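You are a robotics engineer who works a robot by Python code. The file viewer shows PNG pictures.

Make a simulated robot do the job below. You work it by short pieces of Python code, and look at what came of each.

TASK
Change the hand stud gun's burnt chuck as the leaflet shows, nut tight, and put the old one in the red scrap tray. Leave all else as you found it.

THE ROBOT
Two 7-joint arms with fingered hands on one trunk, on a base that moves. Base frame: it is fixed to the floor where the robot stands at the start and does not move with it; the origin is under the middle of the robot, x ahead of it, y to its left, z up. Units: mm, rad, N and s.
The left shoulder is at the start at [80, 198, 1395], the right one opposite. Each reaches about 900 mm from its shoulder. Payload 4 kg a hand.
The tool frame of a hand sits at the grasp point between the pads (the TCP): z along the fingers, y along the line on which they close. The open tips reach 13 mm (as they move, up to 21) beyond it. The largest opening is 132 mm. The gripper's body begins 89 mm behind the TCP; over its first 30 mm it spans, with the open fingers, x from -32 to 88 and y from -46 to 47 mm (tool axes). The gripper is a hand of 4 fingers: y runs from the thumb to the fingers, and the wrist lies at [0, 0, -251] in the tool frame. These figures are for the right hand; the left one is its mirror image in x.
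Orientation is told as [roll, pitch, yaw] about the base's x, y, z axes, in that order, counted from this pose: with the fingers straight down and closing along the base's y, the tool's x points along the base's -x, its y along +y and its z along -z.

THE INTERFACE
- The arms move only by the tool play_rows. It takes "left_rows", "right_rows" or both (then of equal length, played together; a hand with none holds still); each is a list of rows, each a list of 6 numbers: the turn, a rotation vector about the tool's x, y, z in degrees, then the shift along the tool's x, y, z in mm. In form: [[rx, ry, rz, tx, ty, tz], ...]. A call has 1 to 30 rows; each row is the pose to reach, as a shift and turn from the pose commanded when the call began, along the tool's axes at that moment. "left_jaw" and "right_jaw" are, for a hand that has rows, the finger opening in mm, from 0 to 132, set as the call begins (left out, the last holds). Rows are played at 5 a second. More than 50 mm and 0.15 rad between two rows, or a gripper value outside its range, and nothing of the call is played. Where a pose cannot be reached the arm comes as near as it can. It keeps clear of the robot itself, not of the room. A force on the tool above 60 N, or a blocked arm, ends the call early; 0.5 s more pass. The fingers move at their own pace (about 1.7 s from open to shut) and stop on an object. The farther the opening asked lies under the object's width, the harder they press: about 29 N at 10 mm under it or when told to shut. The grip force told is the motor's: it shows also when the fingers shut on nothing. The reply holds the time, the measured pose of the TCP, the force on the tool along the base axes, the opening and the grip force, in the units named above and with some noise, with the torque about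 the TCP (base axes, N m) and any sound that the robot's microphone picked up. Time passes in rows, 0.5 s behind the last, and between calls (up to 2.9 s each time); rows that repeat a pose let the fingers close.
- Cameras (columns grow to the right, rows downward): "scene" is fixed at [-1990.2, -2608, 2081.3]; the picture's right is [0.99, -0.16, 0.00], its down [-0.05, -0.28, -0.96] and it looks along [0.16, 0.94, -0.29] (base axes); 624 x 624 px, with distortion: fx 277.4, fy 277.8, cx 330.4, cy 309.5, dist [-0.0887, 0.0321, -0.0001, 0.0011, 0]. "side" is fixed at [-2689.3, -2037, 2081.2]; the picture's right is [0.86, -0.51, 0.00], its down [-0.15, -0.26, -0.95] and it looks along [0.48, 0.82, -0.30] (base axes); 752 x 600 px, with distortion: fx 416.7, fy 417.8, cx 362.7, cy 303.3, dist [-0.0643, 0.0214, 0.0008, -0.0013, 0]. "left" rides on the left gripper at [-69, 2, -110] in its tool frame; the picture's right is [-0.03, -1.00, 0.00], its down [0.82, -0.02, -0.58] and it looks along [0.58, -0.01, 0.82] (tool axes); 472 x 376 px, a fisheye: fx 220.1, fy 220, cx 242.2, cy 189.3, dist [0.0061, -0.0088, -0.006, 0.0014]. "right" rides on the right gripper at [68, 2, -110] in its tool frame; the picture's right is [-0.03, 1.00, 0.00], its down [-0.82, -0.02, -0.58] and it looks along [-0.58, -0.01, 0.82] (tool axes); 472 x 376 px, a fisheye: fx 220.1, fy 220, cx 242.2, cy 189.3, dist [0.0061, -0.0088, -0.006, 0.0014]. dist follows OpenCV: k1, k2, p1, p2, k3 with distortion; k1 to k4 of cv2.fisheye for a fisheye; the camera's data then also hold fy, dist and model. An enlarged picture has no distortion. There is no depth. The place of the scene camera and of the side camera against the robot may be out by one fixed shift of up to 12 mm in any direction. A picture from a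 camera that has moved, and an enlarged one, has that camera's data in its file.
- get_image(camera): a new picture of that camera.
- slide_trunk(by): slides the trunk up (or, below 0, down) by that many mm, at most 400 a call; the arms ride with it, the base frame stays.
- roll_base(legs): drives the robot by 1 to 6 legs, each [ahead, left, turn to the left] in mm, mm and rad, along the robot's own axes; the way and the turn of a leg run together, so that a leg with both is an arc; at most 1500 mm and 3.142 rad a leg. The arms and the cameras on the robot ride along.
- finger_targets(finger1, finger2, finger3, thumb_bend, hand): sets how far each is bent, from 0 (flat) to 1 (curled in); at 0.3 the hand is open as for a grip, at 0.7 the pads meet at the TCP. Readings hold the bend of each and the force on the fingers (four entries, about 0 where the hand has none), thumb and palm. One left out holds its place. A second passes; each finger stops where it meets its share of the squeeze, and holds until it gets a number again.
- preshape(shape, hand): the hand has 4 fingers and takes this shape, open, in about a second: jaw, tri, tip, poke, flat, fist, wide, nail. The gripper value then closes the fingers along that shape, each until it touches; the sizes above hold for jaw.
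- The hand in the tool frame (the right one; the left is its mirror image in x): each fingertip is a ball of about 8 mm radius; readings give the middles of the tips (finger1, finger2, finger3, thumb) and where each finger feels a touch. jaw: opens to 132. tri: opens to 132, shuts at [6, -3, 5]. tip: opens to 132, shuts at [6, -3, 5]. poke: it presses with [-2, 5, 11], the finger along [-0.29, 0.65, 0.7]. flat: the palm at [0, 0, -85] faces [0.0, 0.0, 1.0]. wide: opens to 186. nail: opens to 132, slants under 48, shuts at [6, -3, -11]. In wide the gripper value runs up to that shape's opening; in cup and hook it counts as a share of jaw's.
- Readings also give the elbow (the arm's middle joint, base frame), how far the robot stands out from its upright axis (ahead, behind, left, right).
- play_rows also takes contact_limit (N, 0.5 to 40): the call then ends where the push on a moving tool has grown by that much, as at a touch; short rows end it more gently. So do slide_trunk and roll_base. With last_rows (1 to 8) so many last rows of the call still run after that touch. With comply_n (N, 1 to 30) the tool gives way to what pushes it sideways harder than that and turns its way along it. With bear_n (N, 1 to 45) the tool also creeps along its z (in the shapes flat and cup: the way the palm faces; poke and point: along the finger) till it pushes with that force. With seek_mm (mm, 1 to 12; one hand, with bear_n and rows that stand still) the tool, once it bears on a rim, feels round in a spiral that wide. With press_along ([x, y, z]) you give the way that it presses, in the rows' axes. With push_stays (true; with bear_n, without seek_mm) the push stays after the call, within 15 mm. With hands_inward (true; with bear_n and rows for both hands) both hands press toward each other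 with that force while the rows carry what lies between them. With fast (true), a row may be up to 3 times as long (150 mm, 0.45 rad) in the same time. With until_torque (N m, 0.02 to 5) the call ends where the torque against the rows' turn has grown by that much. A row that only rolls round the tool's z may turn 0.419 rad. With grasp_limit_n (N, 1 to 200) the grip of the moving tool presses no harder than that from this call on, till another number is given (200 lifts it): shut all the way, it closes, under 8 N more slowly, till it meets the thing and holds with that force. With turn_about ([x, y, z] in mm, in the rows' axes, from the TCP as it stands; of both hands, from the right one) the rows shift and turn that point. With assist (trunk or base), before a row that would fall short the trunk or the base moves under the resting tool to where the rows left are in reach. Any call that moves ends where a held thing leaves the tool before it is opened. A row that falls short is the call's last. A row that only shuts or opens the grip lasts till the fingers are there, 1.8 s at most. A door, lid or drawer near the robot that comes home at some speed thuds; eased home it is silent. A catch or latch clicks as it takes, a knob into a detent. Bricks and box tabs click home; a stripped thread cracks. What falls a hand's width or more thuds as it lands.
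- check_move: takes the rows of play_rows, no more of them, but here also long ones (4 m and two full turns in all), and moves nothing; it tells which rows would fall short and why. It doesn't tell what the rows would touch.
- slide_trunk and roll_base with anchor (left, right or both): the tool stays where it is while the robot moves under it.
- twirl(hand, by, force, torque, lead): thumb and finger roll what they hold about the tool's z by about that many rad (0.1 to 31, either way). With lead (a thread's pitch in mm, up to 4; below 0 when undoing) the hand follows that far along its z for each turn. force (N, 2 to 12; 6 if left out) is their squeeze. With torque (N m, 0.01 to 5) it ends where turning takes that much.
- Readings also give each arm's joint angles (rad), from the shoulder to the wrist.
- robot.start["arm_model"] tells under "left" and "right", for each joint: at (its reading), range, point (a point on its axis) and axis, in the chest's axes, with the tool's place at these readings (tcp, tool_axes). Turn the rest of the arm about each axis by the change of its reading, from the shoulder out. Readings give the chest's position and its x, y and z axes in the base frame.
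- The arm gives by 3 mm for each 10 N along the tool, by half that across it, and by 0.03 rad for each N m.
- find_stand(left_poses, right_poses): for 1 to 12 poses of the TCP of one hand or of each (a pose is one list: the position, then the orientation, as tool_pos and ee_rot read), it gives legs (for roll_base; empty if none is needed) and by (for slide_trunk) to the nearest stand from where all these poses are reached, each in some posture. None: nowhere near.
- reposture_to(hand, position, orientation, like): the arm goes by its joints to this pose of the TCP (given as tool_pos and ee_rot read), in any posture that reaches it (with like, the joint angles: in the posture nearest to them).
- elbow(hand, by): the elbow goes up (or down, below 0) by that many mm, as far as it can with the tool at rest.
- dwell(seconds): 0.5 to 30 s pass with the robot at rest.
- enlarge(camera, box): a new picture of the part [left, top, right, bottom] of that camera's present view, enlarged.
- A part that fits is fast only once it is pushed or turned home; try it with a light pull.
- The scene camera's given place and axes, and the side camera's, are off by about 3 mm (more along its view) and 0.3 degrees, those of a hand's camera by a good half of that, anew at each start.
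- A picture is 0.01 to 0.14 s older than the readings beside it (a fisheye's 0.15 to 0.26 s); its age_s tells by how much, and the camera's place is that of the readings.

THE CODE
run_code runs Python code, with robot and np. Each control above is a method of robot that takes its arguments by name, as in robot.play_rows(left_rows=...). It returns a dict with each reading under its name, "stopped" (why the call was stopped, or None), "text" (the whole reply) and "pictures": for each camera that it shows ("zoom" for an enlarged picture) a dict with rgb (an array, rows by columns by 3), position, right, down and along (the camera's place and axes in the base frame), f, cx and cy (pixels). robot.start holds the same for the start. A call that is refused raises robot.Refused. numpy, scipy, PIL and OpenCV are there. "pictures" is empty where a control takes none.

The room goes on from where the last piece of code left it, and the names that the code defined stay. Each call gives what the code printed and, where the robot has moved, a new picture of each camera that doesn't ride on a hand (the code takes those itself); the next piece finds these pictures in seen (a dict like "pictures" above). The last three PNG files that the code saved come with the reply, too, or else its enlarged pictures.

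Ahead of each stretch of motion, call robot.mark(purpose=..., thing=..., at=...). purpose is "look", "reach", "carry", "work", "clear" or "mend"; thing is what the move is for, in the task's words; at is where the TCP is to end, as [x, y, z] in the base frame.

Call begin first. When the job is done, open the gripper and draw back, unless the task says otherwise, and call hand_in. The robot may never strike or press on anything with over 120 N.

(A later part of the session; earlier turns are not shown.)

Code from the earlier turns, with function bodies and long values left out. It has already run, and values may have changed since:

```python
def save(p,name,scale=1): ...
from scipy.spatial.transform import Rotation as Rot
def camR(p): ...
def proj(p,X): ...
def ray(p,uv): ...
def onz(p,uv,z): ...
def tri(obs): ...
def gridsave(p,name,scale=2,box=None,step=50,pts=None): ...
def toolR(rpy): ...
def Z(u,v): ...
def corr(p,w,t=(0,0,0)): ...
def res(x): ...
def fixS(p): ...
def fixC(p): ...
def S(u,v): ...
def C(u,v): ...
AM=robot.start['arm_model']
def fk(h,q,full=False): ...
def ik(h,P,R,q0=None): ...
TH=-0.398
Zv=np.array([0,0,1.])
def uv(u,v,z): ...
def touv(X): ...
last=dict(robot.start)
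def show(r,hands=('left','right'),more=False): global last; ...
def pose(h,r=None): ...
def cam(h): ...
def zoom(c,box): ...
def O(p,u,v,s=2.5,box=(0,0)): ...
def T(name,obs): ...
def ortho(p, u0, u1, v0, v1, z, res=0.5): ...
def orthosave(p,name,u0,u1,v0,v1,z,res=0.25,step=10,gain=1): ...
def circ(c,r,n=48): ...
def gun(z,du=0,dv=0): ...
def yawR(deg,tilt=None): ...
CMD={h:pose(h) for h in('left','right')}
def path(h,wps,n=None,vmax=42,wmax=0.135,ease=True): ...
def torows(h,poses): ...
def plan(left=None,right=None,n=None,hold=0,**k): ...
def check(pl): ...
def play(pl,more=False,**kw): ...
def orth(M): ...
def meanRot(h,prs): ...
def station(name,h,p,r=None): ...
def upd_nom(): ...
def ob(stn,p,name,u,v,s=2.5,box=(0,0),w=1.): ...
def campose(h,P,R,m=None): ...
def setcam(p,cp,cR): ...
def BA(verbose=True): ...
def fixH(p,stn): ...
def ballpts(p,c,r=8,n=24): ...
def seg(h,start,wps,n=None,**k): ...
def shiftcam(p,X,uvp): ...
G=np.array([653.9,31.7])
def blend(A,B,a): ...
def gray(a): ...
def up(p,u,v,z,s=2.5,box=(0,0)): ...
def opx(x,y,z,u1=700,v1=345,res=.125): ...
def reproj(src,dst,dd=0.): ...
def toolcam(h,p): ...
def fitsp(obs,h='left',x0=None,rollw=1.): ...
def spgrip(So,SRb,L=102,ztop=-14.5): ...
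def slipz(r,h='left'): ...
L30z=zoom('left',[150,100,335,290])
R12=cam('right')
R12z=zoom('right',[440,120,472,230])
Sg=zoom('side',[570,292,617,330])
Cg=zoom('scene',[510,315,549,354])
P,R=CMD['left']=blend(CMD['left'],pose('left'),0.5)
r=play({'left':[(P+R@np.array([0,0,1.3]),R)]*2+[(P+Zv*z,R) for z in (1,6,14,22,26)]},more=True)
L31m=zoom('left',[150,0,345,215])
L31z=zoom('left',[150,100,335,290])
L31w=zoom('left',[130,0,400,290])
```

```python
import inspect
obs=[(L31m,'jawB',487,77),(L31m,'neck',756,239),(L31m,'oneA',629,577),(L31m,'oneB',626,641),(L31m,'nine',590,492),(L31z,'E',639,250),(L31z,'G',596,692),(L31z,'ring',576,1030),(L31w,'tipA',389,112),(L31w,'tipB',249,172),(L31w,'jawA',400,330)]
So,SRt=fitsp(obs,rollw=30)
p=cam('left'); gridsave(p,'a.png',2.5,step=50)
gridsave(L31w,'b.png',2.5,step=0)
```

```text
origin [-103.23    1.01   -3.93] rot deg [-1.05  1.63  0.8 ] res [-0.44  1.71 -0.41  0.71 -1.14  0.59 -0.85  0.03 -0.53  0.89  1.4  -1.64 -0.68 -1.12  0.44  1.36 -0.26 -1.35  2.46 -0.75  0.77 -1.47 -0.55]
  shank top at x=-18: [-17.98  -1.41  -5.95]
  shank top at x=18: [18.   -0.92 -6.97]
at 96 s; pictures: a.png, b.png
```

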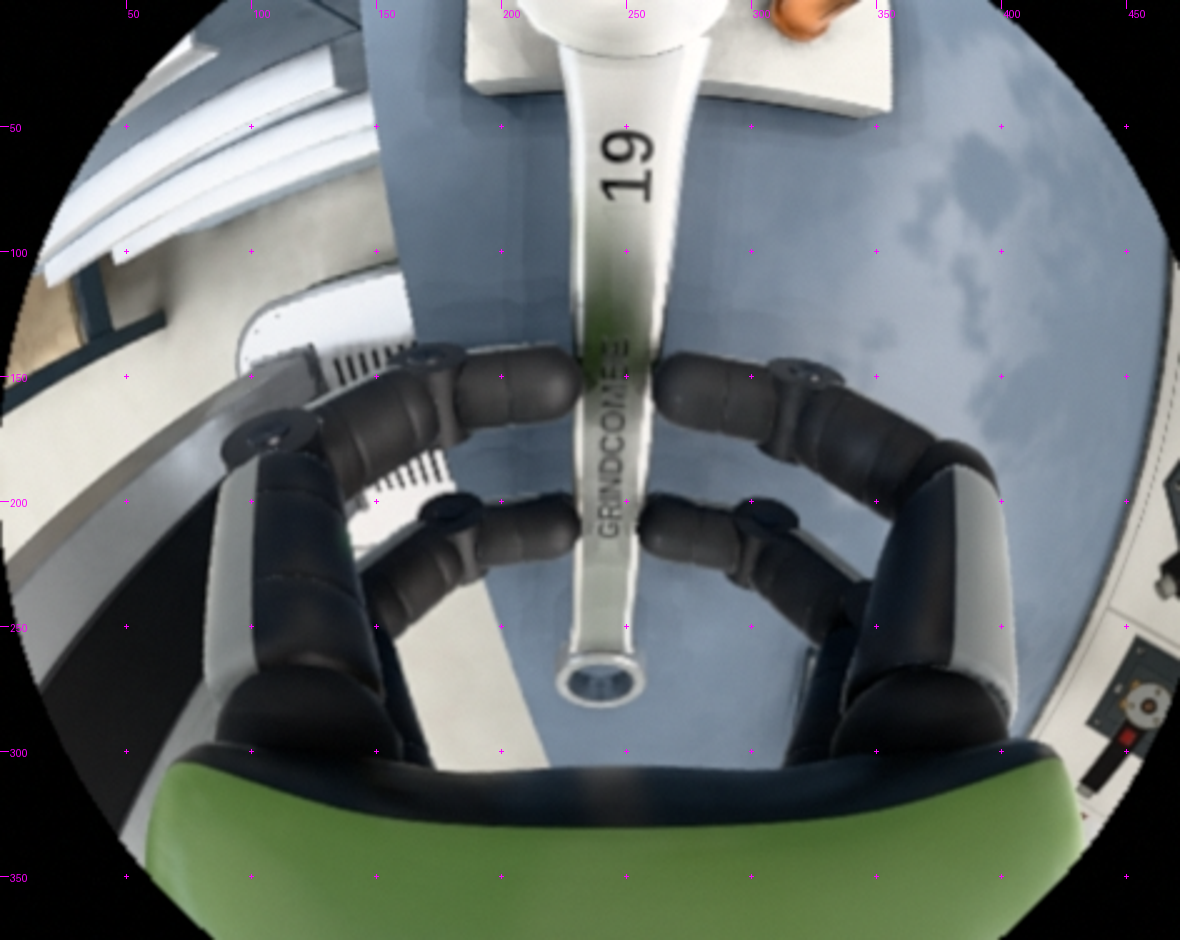

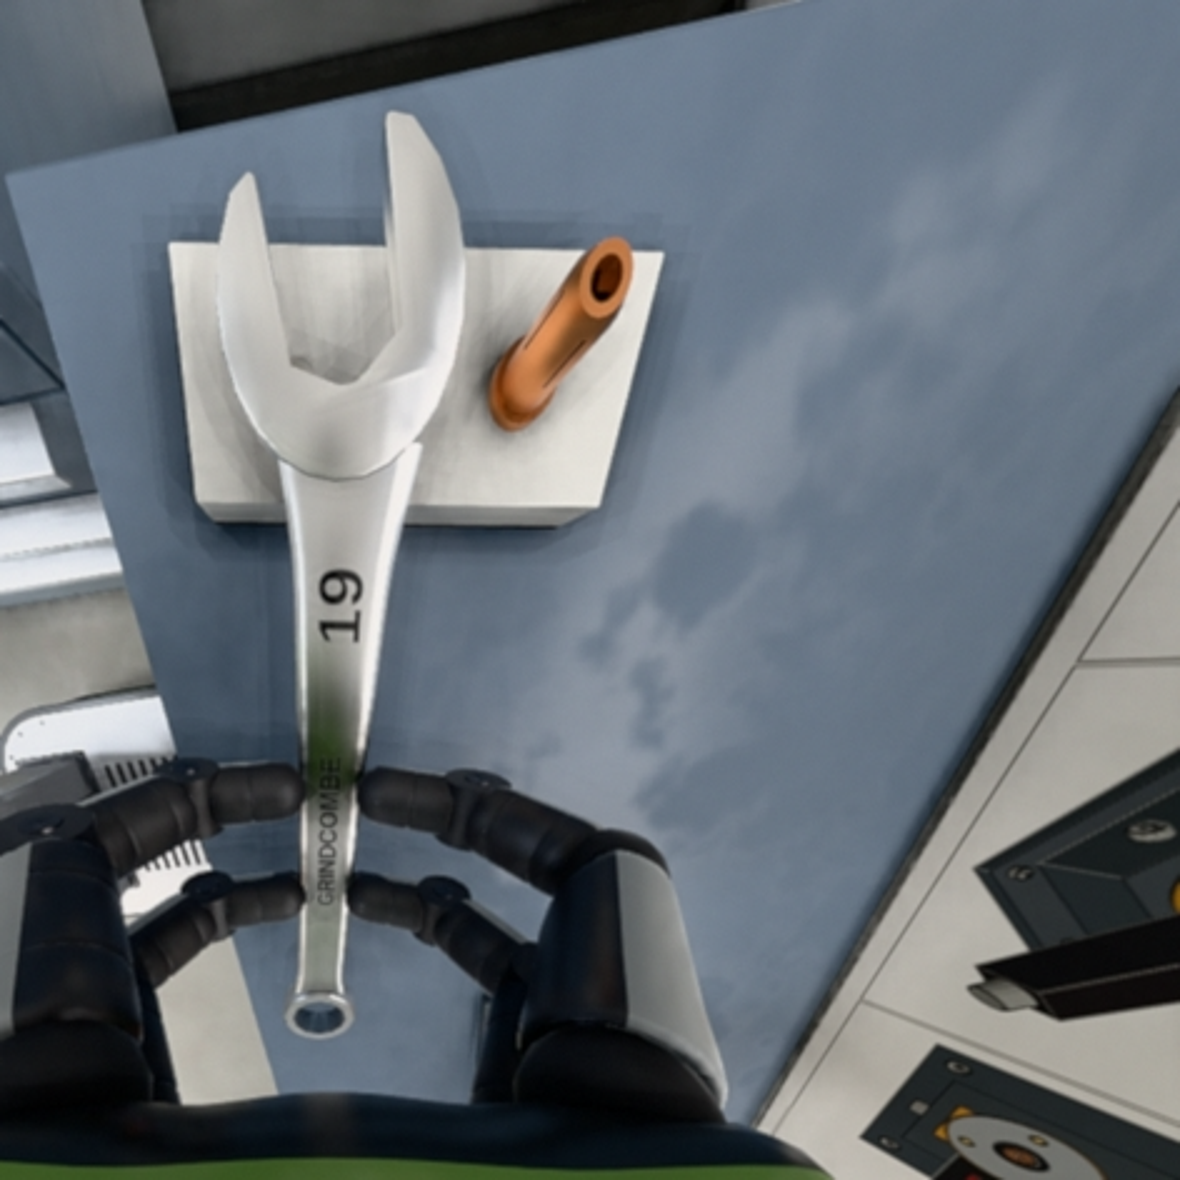

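```python
pw=zoom('left',[130,0,400,290])
z1=zoom('left',[170,0,330,60]); gridsave(z1,'a.png',2.5,step=0)
print(z1['rgb'].shape,z1['f'],z1['cx'],z1['cy'])
gridsave(pw,'b.png',6,box=[70,30,230,200],step=20)
r=last; show(r,more=True)
```

```text
(472, 472, 3) 443.2 209.1 666.7
t 96.3 stopped: None
left pos [578.0, -15.4, 875.9] uv [538.79 209.82 875.9 ] rot [-0.004, -0.127, 1.006] F [-0.5, -0.1, -1.3] M [-0.01, 0.02, -0.02] open 12.9 grip 14.0
   q [-0.091, -0.218, 0.229, 1.854, 2.142, 2.339, -0.984] tips [[-18.1, 14.4, -10.7], [17.9, 14.2, -10.7], [17.4, -13.8, -11.4], [-17.8, -15.0, -11.2]] ff [9.5, 10.2, 9.7, 0.1, 9.8, 0.1] bend [0.72, 0.72, 0.72, 0.55]
right pos [520.4, -463.1, 999.6] uv [ 659.21 -225.21  999.6 ] rot [0.001, -0.005, -0.403] F [0.1, 0.5, -0.9] M [0.01, 0.0, 0.0] open 51.4 grip 0.0
   q [0.089, -0.237, 1.318, 0.803, 2.238, 2.393, 0.585] tips [[18.0, 32.3, 5.2], [-18.2, 33.3, 5.1], [-18.0, -32.5, 5.0], [17.0, -33.0, 4.7]] ff [0.1, 0.2, 0.1, 0.1, 0.0, 0.0] bend [0.55, 0.55, 0.55, 0.54]
  | left_touch: [[-18.0, 8.9, -3.9], [18.5, 8.8, -4.0], [16.1, -8.6, -4.5], [-15.7, -10.1, -4.1]]
at 96 s; pictures: a.png, b.png
```

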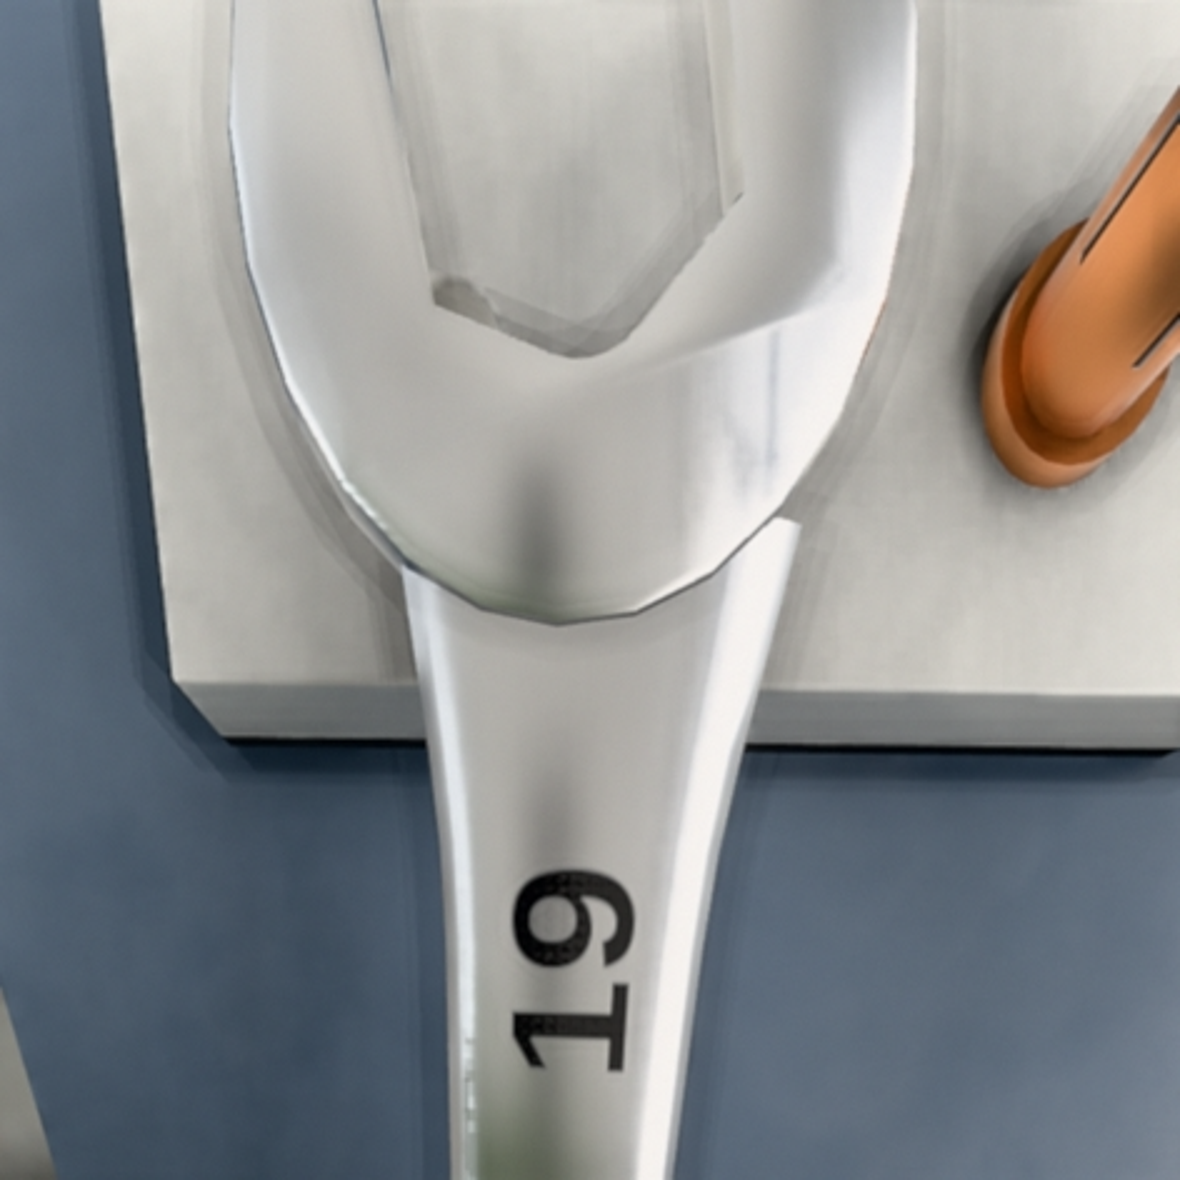

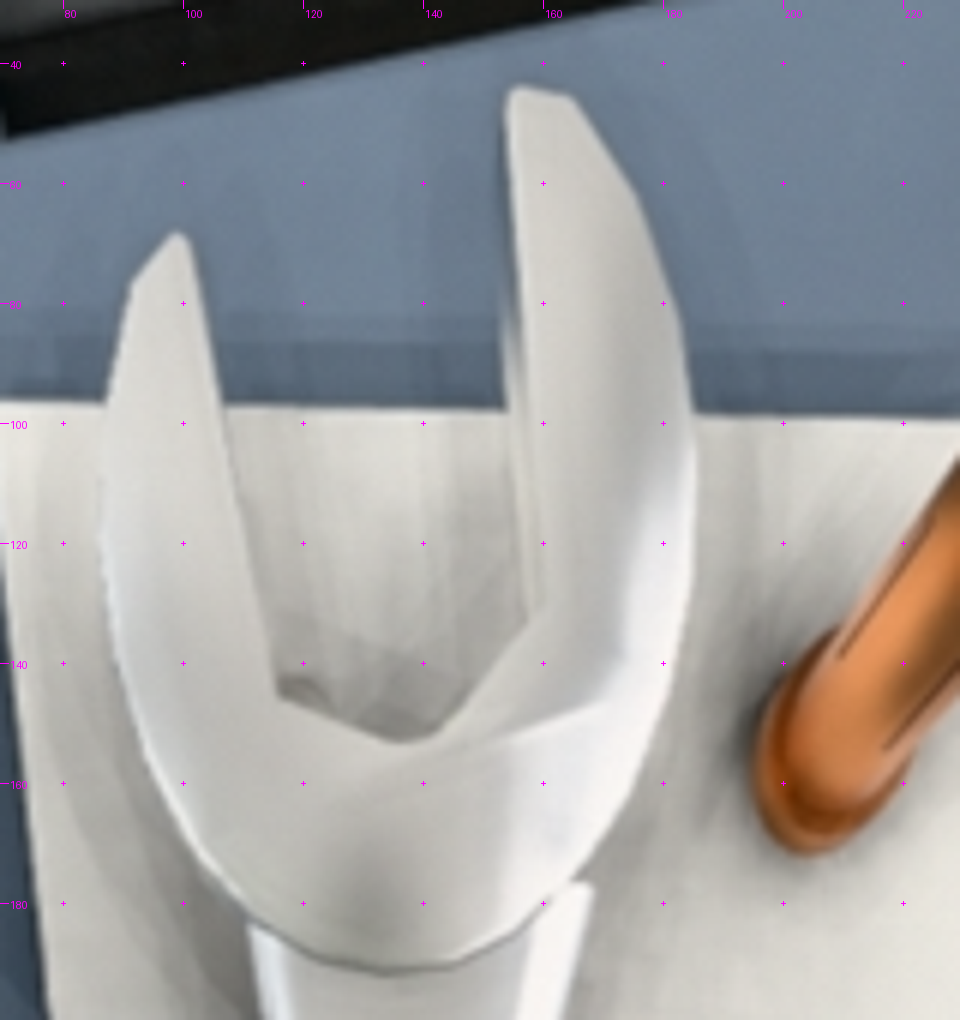

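```python
def tpt(h,p,u,v,z):
    q=toolcam(h,p); d=ray(q,u,v); 
    if isinstance(d,tuple): o,d=d
    else: o=np.array(q['position'])
    return o+d*(z-o[2])/d[2]
zt=-4.
Bj=tpt('left',z1,435/2.5-.5,303/2.5-.5,zt); Aj=tpt('left',z1,743/2.5-.5,195/2.5-.5,zt); Ap=tpt('left',z1,580/2.5-.5,357/2.5-.5,zt)
Bt=tpt('left',pw,101.3,72,zt); Bj2=tpt('left',pw,116,145.5,zt); At=tpt('left',pw,155,47,zt); Aj2=tpt('left',pw,160.3,131.5,zt)
for n,x in dict(Bj=Bj,Aj=Aj,Ap=Ap,Bt=Bt,Bj2=Bj2,At=At,Aj2=Aj2).items(): print(n,x)
for a,b in((Bj2,Bt),(Aj2,At)): print(np.degrees(np.arctan2((b-a)[1],-(b-a)[0])))
print('AB',np.linalg.norm(Aj-Bj),np.degrees(np.arctan2((Bj-Aj)[1],-(Bj-Aj)[0]))-90)
def rowsto(h,P,R):
    return [[float(x) for x in torows(h,[(P,R)])[0]]]
for y in(0,30,60,90):
    r=robot.check_move(right_rows=rowsto('right',uv(597,305,890),yawR(y))); print('right new chuck yaw',y,r['text'])
for y in(-18,0,20,42):
    P=uv(G[0]-103*np.cos(np.radians(y)),G[1]-103*np.sin(np.radians(y)),1003)
    r=robot.check_move(left_rows=rowsto('left',P,yawR(y))); print('left nut yaw',y,r['text'])
r=robot.check_move(left_rows=rowsto('left',uv(505,64,1003),yawR(-18))); print(r['text'])
```

```text
Traceback (most recent call last):
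  File "code69", line 7, in <module>
    Bj=tpt('left',z1,435/2.5-.5,303/2.5-.5,zt); Aj=tpt('left',z1,743/2.5-.5,195/2.5-.5,zt); Ap=tpt('left',z1,580/2.5-.5,357/2.5-.5,zt)
  File "code69", line 2, in tpt
    q=toolcam(h,p); d=ray(q,u,v);
                      ~~~^^^^^^^
TypeError: ray() takes 2 positional arguments but 3 were given
at 96 s; pictures: none, as the robot has not moved
```

```python
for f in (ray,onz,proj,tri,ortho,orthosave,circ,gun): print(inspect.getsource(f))
def tpt(h,p,u,v,z):
    q=toolcam(h,p); return np.array(onz(q,[(u,v)],z)).reshape(-1)[:3]
zt=-4.
Bj=tpt('left',z1,435/2.5-.5,303/2.5-.5,zt); Aj=tpt('left',z1,743/2.5-.5,195/2.5-.5,zt); Ap=tpt('left',z1,580/2.5-.5,357/2.5-.5,zt)
Bt=tpt('left',pw,101.3,72,zt); Bj2=tpt('left',pw,116,145.5,zt); At=tpt('left',pw,155,47,zt); Aj2=tpt('left',pw,160.3,131.5,zt)
for n,x in dict(Bj=Bj,Aj=Aj,Ap=Ap,Bt=Bt,Bj2=Bj2,At=At,Aj2=Aj2).items(): print(n,x)
for a,b in((Bj2,Bt),(Aj2,At)): print(np.degrees(np.arctan2((b-a)[1],-(b-a)[0])))
print('AB',np.linalg.norm(Aj-Bj),np.degrees(np.arctan2((Bj-Aj)[1],-(Bj-Aj)[0]))-90)
def rowsto(h,P,R):
    return [[float(x) for x in torows(h,[(P,R)])[0]]]
for y in(0,30,60,90):
    r=robot.check_move(right_rows=rowsto('right',uv(597,305,890),yawR(y))); print('right new chuck yaw',y,r['text'])
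for y in(-18,0,20,42):
    P=uv(G[0]-103*np.cos(np.radians(y)),G[1]-103*np.sin(np.radians(y)),1003)
    r=robot.check_move(left_rows=rowsto('left',P,yawR(y))); print('left nut yaw',y,r['text'])
r=robot.check_move(left_rows=rowsto('left',uv(505,64,1003),yawR(-18))); print(r['text'])
```

```text
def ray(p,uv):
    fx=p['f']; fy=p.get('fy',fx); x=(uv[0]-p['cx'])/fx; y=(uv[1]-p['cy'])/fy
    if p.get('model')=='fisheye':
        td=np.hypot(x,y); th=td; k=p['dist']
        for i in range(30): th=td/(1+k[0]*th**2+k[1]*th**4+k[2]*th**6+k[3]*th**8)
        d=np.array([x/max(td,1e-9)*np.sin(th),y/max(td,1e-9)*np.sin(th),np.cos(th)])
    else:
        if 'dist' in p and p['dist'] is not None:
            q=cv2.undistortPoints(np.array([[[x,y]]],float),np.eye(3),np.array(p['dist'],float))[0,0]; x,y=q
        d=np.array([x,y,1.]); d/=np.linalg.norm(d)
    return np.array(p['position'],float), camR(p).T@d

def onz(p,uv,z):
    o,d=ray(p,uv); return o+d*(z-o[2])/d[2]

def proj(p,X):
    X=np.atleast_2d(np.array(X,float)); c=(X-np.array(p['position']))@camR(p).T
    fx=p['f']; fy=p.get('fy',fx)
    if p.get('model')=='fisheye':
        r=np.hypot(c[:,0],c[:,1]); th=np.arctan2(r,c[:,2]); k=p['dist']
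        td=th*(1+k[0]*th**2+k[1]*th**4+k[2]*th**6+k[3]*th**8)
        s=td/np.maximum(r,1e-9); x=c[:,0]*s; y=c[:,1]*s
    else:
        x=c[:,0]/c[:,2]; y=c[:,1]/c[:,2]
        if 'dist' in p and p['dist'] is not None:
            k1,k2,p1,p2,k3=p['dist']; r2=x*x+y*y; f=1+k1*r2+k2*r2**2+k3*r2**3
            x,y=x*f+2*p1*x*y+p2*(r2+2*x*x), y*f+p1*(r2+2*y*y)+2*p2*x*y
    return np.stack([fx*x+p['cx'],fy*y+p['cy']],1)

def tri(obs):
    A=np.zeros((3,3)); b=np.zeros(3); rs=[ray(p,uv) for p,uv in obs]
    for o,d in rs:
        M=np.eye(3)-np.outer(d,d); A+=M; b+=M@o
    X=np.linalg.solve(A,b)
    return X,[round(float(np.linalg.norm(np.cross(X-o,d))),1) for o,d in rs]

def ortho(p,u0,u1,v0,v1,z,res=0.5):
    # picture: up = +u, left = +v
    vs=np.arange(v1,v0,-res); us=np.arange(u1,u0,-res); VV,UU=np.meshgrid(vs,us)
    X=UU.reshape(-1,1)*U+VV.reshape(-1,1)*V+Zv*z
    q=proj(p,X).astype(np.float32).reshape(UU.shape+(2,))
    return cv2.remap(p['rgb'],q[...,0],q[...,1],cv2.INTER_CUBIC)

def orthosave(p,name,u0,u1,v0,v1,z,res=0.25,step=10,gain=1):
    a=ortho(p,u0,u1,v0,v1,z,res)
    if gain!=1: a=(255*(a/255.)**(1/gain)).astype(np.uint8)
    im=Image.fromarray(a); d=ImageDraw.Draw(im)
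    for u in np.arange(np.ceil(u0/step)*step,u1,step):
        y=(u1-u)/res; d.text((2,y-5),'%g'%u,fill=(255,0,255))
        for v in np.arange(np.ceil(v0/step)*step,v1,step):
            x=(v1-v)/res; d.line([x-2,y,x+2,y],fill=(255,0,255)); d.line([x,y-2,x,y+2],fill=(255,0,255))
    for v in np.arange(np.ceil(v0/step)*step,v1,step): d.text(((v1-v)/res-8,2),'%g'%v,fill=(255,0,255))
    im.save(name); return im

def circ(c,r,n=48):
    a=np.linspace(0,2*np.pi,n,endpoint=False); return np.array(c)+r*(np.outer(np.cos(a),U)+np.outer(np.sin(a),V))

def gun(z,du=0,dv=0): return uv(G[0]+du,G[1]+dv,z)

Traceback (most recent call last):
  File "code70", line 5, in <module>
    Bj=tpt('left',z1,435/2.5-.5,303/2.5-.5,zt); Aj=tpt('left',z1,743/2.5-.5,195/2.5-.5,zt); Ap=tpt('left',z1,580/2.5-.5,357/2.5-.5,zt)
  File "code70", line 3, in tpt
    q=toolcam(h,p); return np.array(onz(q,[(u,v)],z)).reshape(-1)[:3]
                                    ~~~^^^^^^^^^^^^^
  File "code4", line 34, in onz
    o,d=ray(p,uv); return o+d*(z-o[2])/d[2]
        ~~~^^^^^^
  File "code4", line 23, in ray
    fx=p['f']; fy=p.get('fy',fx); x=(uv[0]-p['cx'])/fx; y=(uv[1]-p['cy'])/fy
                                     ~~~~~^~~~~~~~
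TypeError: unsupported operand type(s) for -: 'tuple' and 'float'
at 96 s; pictures: none, as the robot has not moved
```

```python
def tpt(h,p,u,v,z): return onz(toolcam(h,p),(u,v),z)
zt=-4.
Bj=tpt('left',z1,435/2.5-.5,303/2.5-.5,zt); Aj=tpt('left',z1,743/2.5-.5,195/2.5-.5,zt); Ap=tpt('left',z1,580/2.5-.5,357/2.5-.5,zt)
Bt=tpt('left',pw,101.3,72,zt); Bj2=tpt('left',pw,116,145.5,zt); At=tpt('left',pw,155,47,zt); Aj2=tpt('left',pw,160.3,131.5,zt)
for n,x in dict(Bj=Bj,Aj=Aj,Ap=Ap,Bt=Bt,Bj2=Bj2,At=At,Aj2=Aj2).items(): print(n,x)
for a,b in((Bj2,Bt),(Aj2,At)): print(np.degrees(np.arctan2((b-a)[1],-(b-a)[0])))
print('AB',np.linalg.norm(Aj-Bj),np.degrees(np.arctan2((Bj-Aj)[1],-(Bj-Aj)[0]))-90)
def rowsto(h,P,R):
    return [[float(x) for x in torows(h,[(P,R)])[0]]]
for y in(0,30,60,90):
    r=robot.check_move(right_rows=rowsto('right',uv(597,305,890),yawR(y))); print('right new chuck yaw',y,r['text'])
for y in(-18,0,20,42):
    P=uv(G[0]-103*np.cos(np.radians(y)),G[1]-103*np.sin(np.radians(y)),1003)
    r=robot.check_move(left_rows=rowsto('left',P,yawR(y))); print('left nut yaw',y,r['text'])
r=robot.check_move(left_rows=rowsto('left',uv(505,64,1003),yawR(-18))); print(r['text'])
```

```text
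Bj [-95.67   8.66  -4.  ]
Aj [-100.39   -9.88   -4.  ]
Ap [-93.67  -0.48  -4.  ]
Bt [-113.24   13.77   -4.  ]
Bj2 [-95.73   8.73  -4.  ]
At [-118.59   -5.33   -4.  ]
Aj2 [-100.03   -9.8    -4.  ]
16.067671316328212
13.533154054796068
AB 19.128168274677748 14.297480038434884
right new chuck yaw 0 right hand would fall short: row 1 (row 1: the arm would meet the other arm; short by 168.0 mm and 0.0 rad; the last pose is in reach with the trunk moved by -100.0 mm; with assist the robot looks for a place from which the rows are in reach)
right fingertips at the last pose, as now bent (base frame): [[666.0, 86.0, 885.0], [699.0, 72.0, 885.0], [673.0, 12.0, 885.0], [640.0, 26.0, 885.0]]
right new chuck yaw 30 right hand would fall short: row 1 (row 1: the arm would meet the other arm; short by 168.0 mm and 0.157 rad; the last pose is in reach with the trunk moved by -100.0 mm; with assist the robot looks for a place from which the rows are in reach)
right fingertips at the last pose, as now bent (base frame): [[648.0, 80.0, 885.0], [684.0, 84.0, 885.0], [692.0, 18.0, 885.0], [656.0, 14.0, 885.0]]
right new chuck yaw 60 right hand would fall short: row 1 (row 1: the arm would meet the other arm; short by 168.0 mm and 0.314 rad; the last pose is in reach with the trunk moved by -100.0 mm; with assist the robot looks for a place from which the rows are in reach)
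right fingertips at the last pose, as now bent (base frame): [[636.0, 64.0, 884.0], [664.0, 86.0, 885.0], [704.0, 33.0, 885.0], [675.0, 12.0, 885.0]]
right new chuck yaw 90 right hand would fall short: row 1 (row 1: the arm would meet the other arm; short by 168.0 mm and 0.489 rad; the last pose is in reach with the trunk moved by -100.0 mm; with assist the robot looks for a place from which the rows are in reach)
right fingertips at the last pose, as now bent (base frame): [[632.0, 45.0, 885.0], [646.0, 78.0, 885.0], [707.0, 53.0, 885.0], [693.0, 19.0, 885.0]]
left nut yaw -18 every row is in reach
left fingertips at the last pose, as now bent (base frame): [[561.0, -157.0, 1013.0], [533.0, -134.0, 1013.0], [515.0, -155.0, 1013.0], [542.0, -179.0, 1013.0]]
left nut yaw 0 every row is in reach
left fingertips at the last pose, as now bent (base frame): [[543.0, -177.0, 1013.0], [510.0, -163.0, 1013.0], [499.0, -189.0, 1013.0], [532.0, -204.0, 1013.0]]
left nut yaw 20 every row is in reach
left fingertips at the last pose, as now bent (base frame): [[532.0, -205.0, 1013.0], [496.0, -203.0, 1013.0], [494.0, -231.0, 1013.0], [530.0, -234.0, 1013.0]]
left nut yaw 42 every row is in reach
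left fingertips at the last pose, as now bent (base frame): [[531.0, -238.0, 1013.0], [497.0, -250.0, 1013.0], [506.0, -276.0, 1013.0], [541.0, -265.0, 1013.0]]
every row is in reach
left fingertips at the last pose, as now bent (base frame): [[514.0, -137.0, 1013.0], [487.0, -113.0, 1013.0], [468.0, -135.0, 1013.0], [495.0, -159.0, 1013.0]]
at 96 s; pictures: scene, side
```

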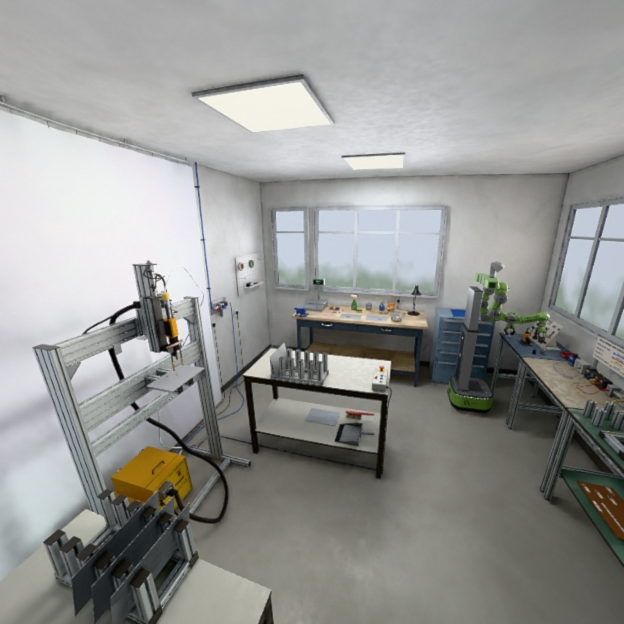

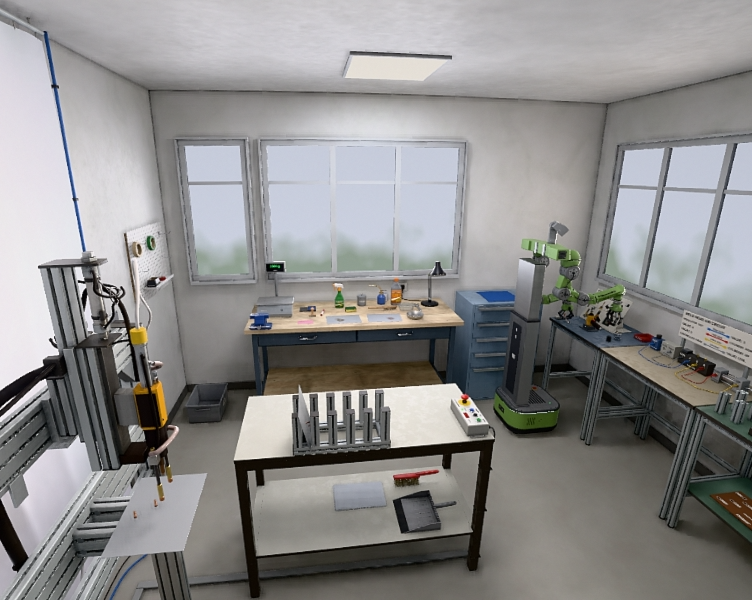

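```python
def mouthframe(M,ang,nz):
    nz=np.array(nz)/np.linalg.norm(nz); x=np.array([-np.cos(np.radians(ang)),np.sin(np.radians(ang)),0.]); x-=nz*(x@nz); x/=np.linalg.norm(x)
    return np.array(M,float),np.stack([x,np.cross(nz,x),nz],1)
MO,MR=mouthframe([-103.3,0.8,-0.1],14.8,0.5*SRt[:,2]+0.5*np.array([SRt[0,2],0,-1]))
def sppose(ang,back=0,z=1003.5,lat=0,c=None):
    Rm=Rot.from_euler('z',TH+np.radians(ang)).as_matrix(); R=Rm@MR.T
    c=gun(z) if c is None else c
    Pm=c-back*Rm[:,0]+lat*Rm[:,1]
    return Pm-R@MO,R
NA=-1.7
wl=[(uv(536,200,930),yawR(72)),(uv(512,125,990),yawR(20)),sppose(NA,50),sppose(NA,30)]
pl=plan(left=wl,right=[(uv(660,-170,1020),yawR(10))])
check(pl)
for P,R in pl['left']:
    m=touv(P+R@MO); t=[touv(P+R@np.r_[x[:2],0]) for x in (At,Bt)]
    print(touv(P),m,[round(float(np.hypot(x[0]-G[0],x[1]-G[1])),1) for x in t])
```

```text
16 rows: every row is in reach
left fingertips at the last pose, as now bent (base frame): [[531.0, -146.0, 1011.0], [503.0, -124.0, 1010.0], [485.0, -145.0, 1010.0], [512.0, -169.0, 1011.0]]
right fingertips at the last pose, as now bent (base frame): [[531.0, -376.0, 1015.0], [566.0, -384.0, 1015.0], [551.0, -449.0, 1015.0], [516.0, -441.0, 1015.0]]
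[538.4  209.03 886.83] [556.78 310.06 898.06] [305.2, 309.9]
[537.13 204.13 915.8 ] [562.9  304.05 920.67] [296.8, 302.6]
[534.88 196.24 936.88] [571.76 292.74 936.98] [282.1, 289.6]
[531.78 187.16 950.26] [580.79 278.09 950.36] [263.9, 273.2]
[528.07 177.13 961.38] [588.39 261.   961.48] [243.5, 254.8]
[524.05 166.38 970.48] [594.68 241.76 970.58] [221.4, 234.5]
[520.04 155.08 977.78] [599.8  220.73 977.88] [197.7, 212.5]
[516.36 143.45 983.54] [603.91 198.27 983.64] [172.7, 189.1]
[513.32 131.67 987.97] [607.21 174.75 988.07] [146.9, 164.7]
[511.11 119.47 991.41] [609.77 150.1  991.73] [120.2, 139.1]
[509.05 104.18 994.51] [610.83 121.85 995.38] [90.7, 110.4]
[507.16  87.8  997.19] [610.36  92.22 998.65] [61.7, 81.3]
[505.67  73.34 999.21] [ 608.57   64.43 1001.28] [39.7, 56.3]
[ 504.81   63.77 1000.33] [ 605.69   41.69 1003.03] [34.7, 41.1]
[ 514.62   61.29 1000.48] [ 613.85   32.72 1003.5 ] [28.7, 28.9]
[ 524.68   61.16 1000.48] [ 623.91   32.59 1003.5 ] [19.5, 19.8]
at 96 s; pictures: scene, side
```

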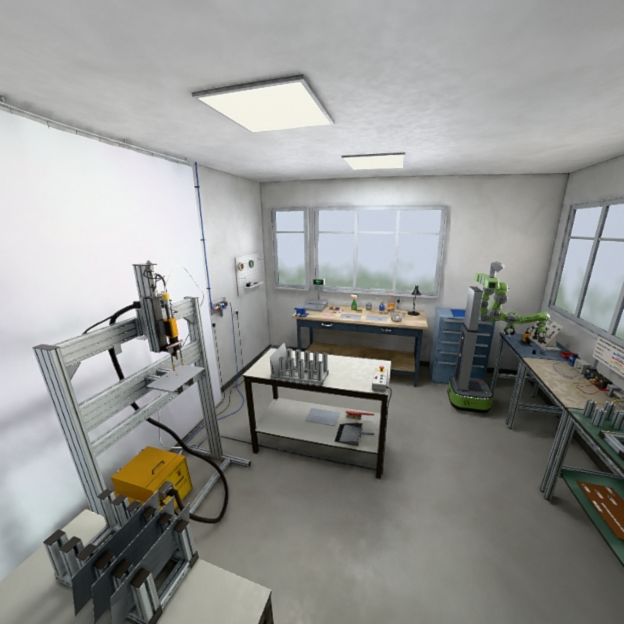

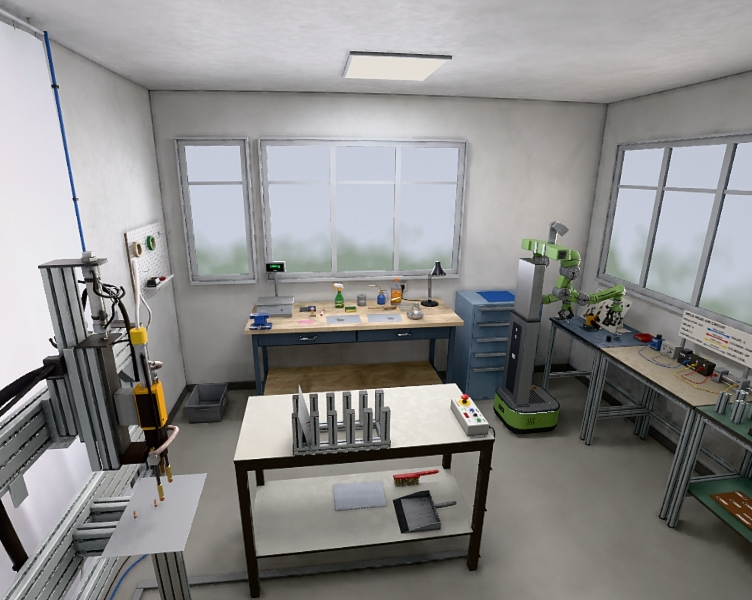

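```python
pl=plan(left=wl,right=[(uv(660,-170,1020),yawR(10))],n=20)
robot.mark(purpose='carry',thing='spanner to the chuck nut',at=[float(x) for x in pl['left'][-1][0]])
r=play(pl,more=True)
L32=cam('left'); R32=cam('right'); station('L32','left',L32); station('R32','right',R32)
L32w=zoom('left',[130,0,400,290]); gridsave(L32w,'a.png',2.5,step=0)
q=proj(R32,gun(1003,-20))[0]; print(q)
R32z=zoom('right',[max(q[0]-30,0),q[1]-35,q[0]+30,q[1]+35]); gridsave(R32z,'b.png',2.5,step=0)
gridsave(R32,'c.png',2)
```

```text
t 101.0 stopped: None
left pos [509.5, -147.7, 999.4] uv [526.92  61.31 999.4 ] rot [-0.008, -0.03, -0.688] F [0.3, -0.6, -2.1] M [0.02, 0.01, 0.02] open 12.8 grip 14.0
   q [-0.456, -0.564, 1.166, 1.445, 1.986, 2.71, -2.567] tips [[-18.1, 14.4, -10.7], [17.9, 14.2, -10.7], [17.4, -13.8, -11.4], [-19.4, -15.6, -11.3]] ff [11.0, 9.8, 10.0, 0.1, 10.7, 0.1] bend [0.72, 0.72, 0.72, 0.55]
right pos [540.3, -411.7, 1020.4] uv [ 657.63 -170.11 1020.4 ] rot [-0.002, -0.006, -0.224] F [0.2, 0.6, 1.0] M [-0.02, -0.01, 0.03] open 51.4 grip 0.1
   q [-0.042, -0.25, 1.389, 0.777, 2.189, 2.457, 0.49] tips [[18.0, 32.3, 5.2], [-18.2, 33.3, 5.1], [-18.0, -32.5, 5.0], [17.0, -33.0, 4.7]] ff [0.0, 0.0, 0.0, 0.0, 0.0, 0.0] bend [0.55, 0.55, 0.55, 0.54]
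  | left_touch: [[-19.5, 8.9, -3.5], [17.4, 9.1, -3.9], [17.3, -8.9, -4.3], [-20.5, -10.6, -4.0]]
   err [ 2.24  0.16 -1.08] [-0.01 -0.12 -0.11]
   err [-2.37 -0.11  0.4 ] [-0.19 -0.31 -0.03]
[448.88 177.59]
Traceback (most recent call last):
  File "code73", line 7, in <module>
    R32z=zoom('right',[max(q[0]-30,0),q[1]-35,q[0]+30,q[1]+35]); gridsave(R32z,'b.png',2.5,step=0)
  File "code9", line 6, in zoom
    p=robot.enlarge(camera=c,box=[int(round(b)) for b in box])['pictures']['zoom']
      ~~~~~~~~~~~~~^^^^^^^^^^^^^^^^^^^^^^^^^^^^^^^^^^^^^^^^^^^
Refused: 479 is not a number from 0 to 472
at 101 s; pictures: scene, side, a.png
```

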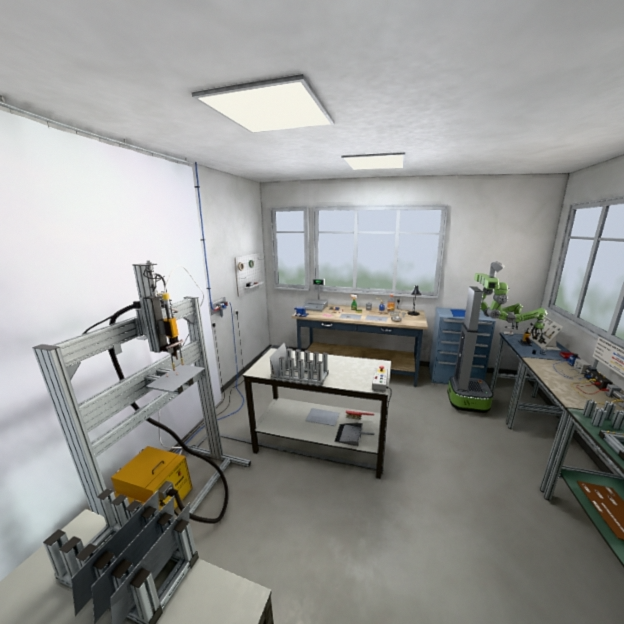

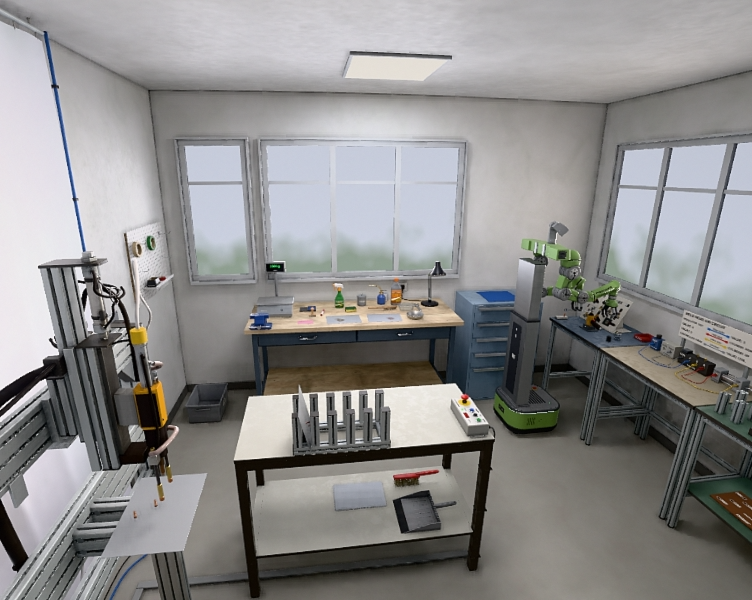

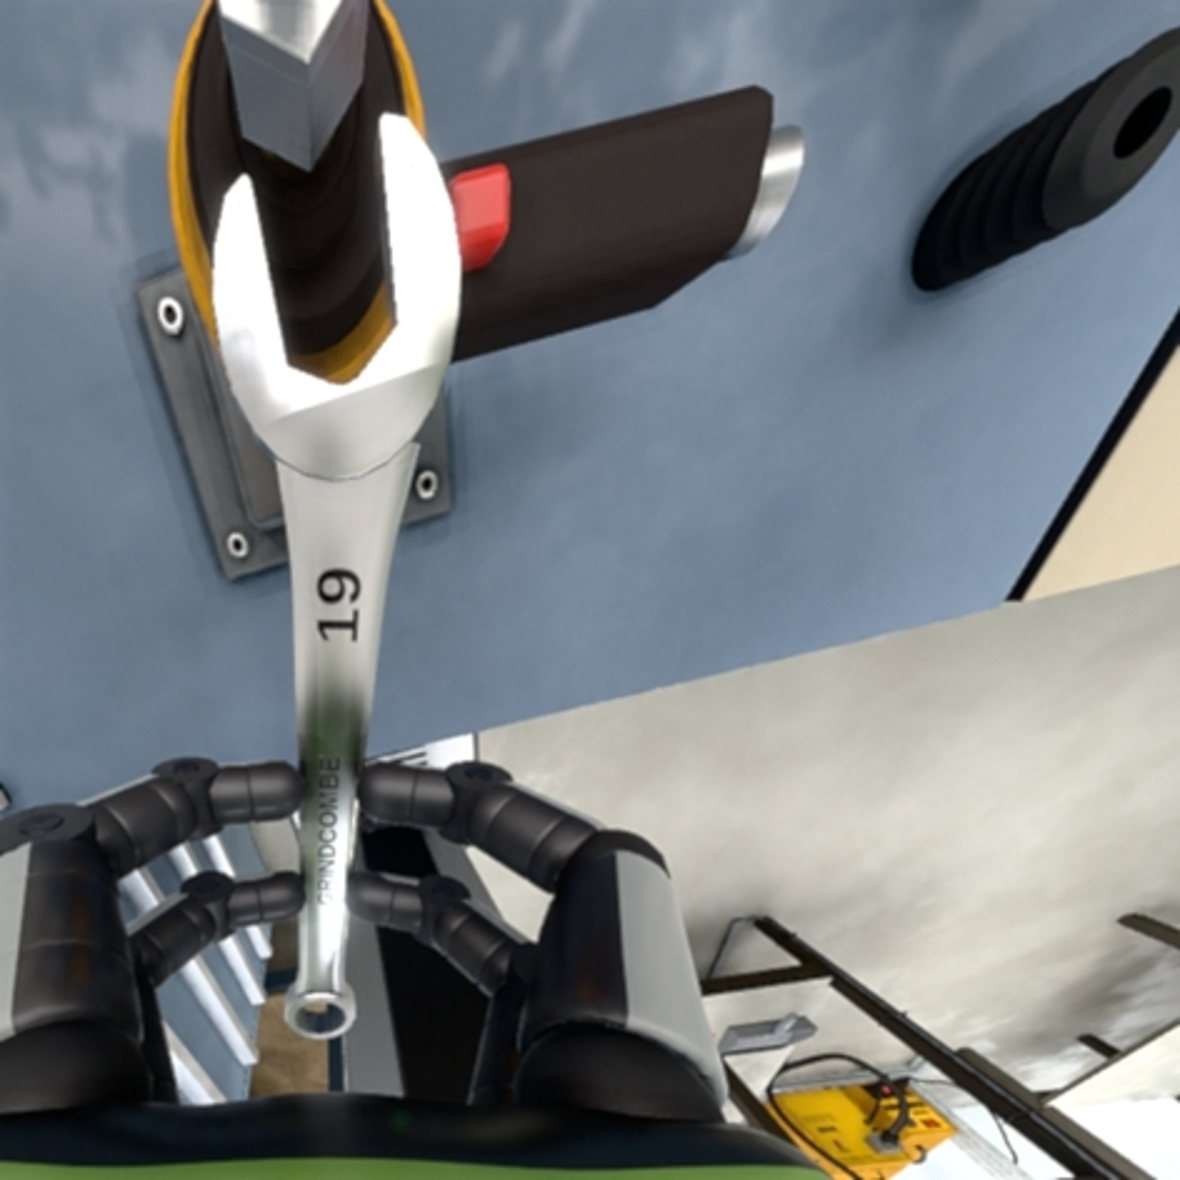

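```python
R32z=zoom('right',[422,145,470,200]); gridsave(R32z,'a.png',2.5,step=0)
gridsave(R32,'c.png',2)
L32t=zoom('left',[150,0,330,120]); gridsave(L32t,'b.png',2.5,step=0)
print(AM['left']['range'])
```

```text
[[-1.8675, 1.8675], [-1.15192, 2.16421], [-0.45379, 1.65806], [0.03491, 2.56563], [-2.86234, 2.86234], [-2.86234, 2.86234], [-3.00197, 3.00197]]
at 101 s; pictures: a.png, c.png, b.png
```

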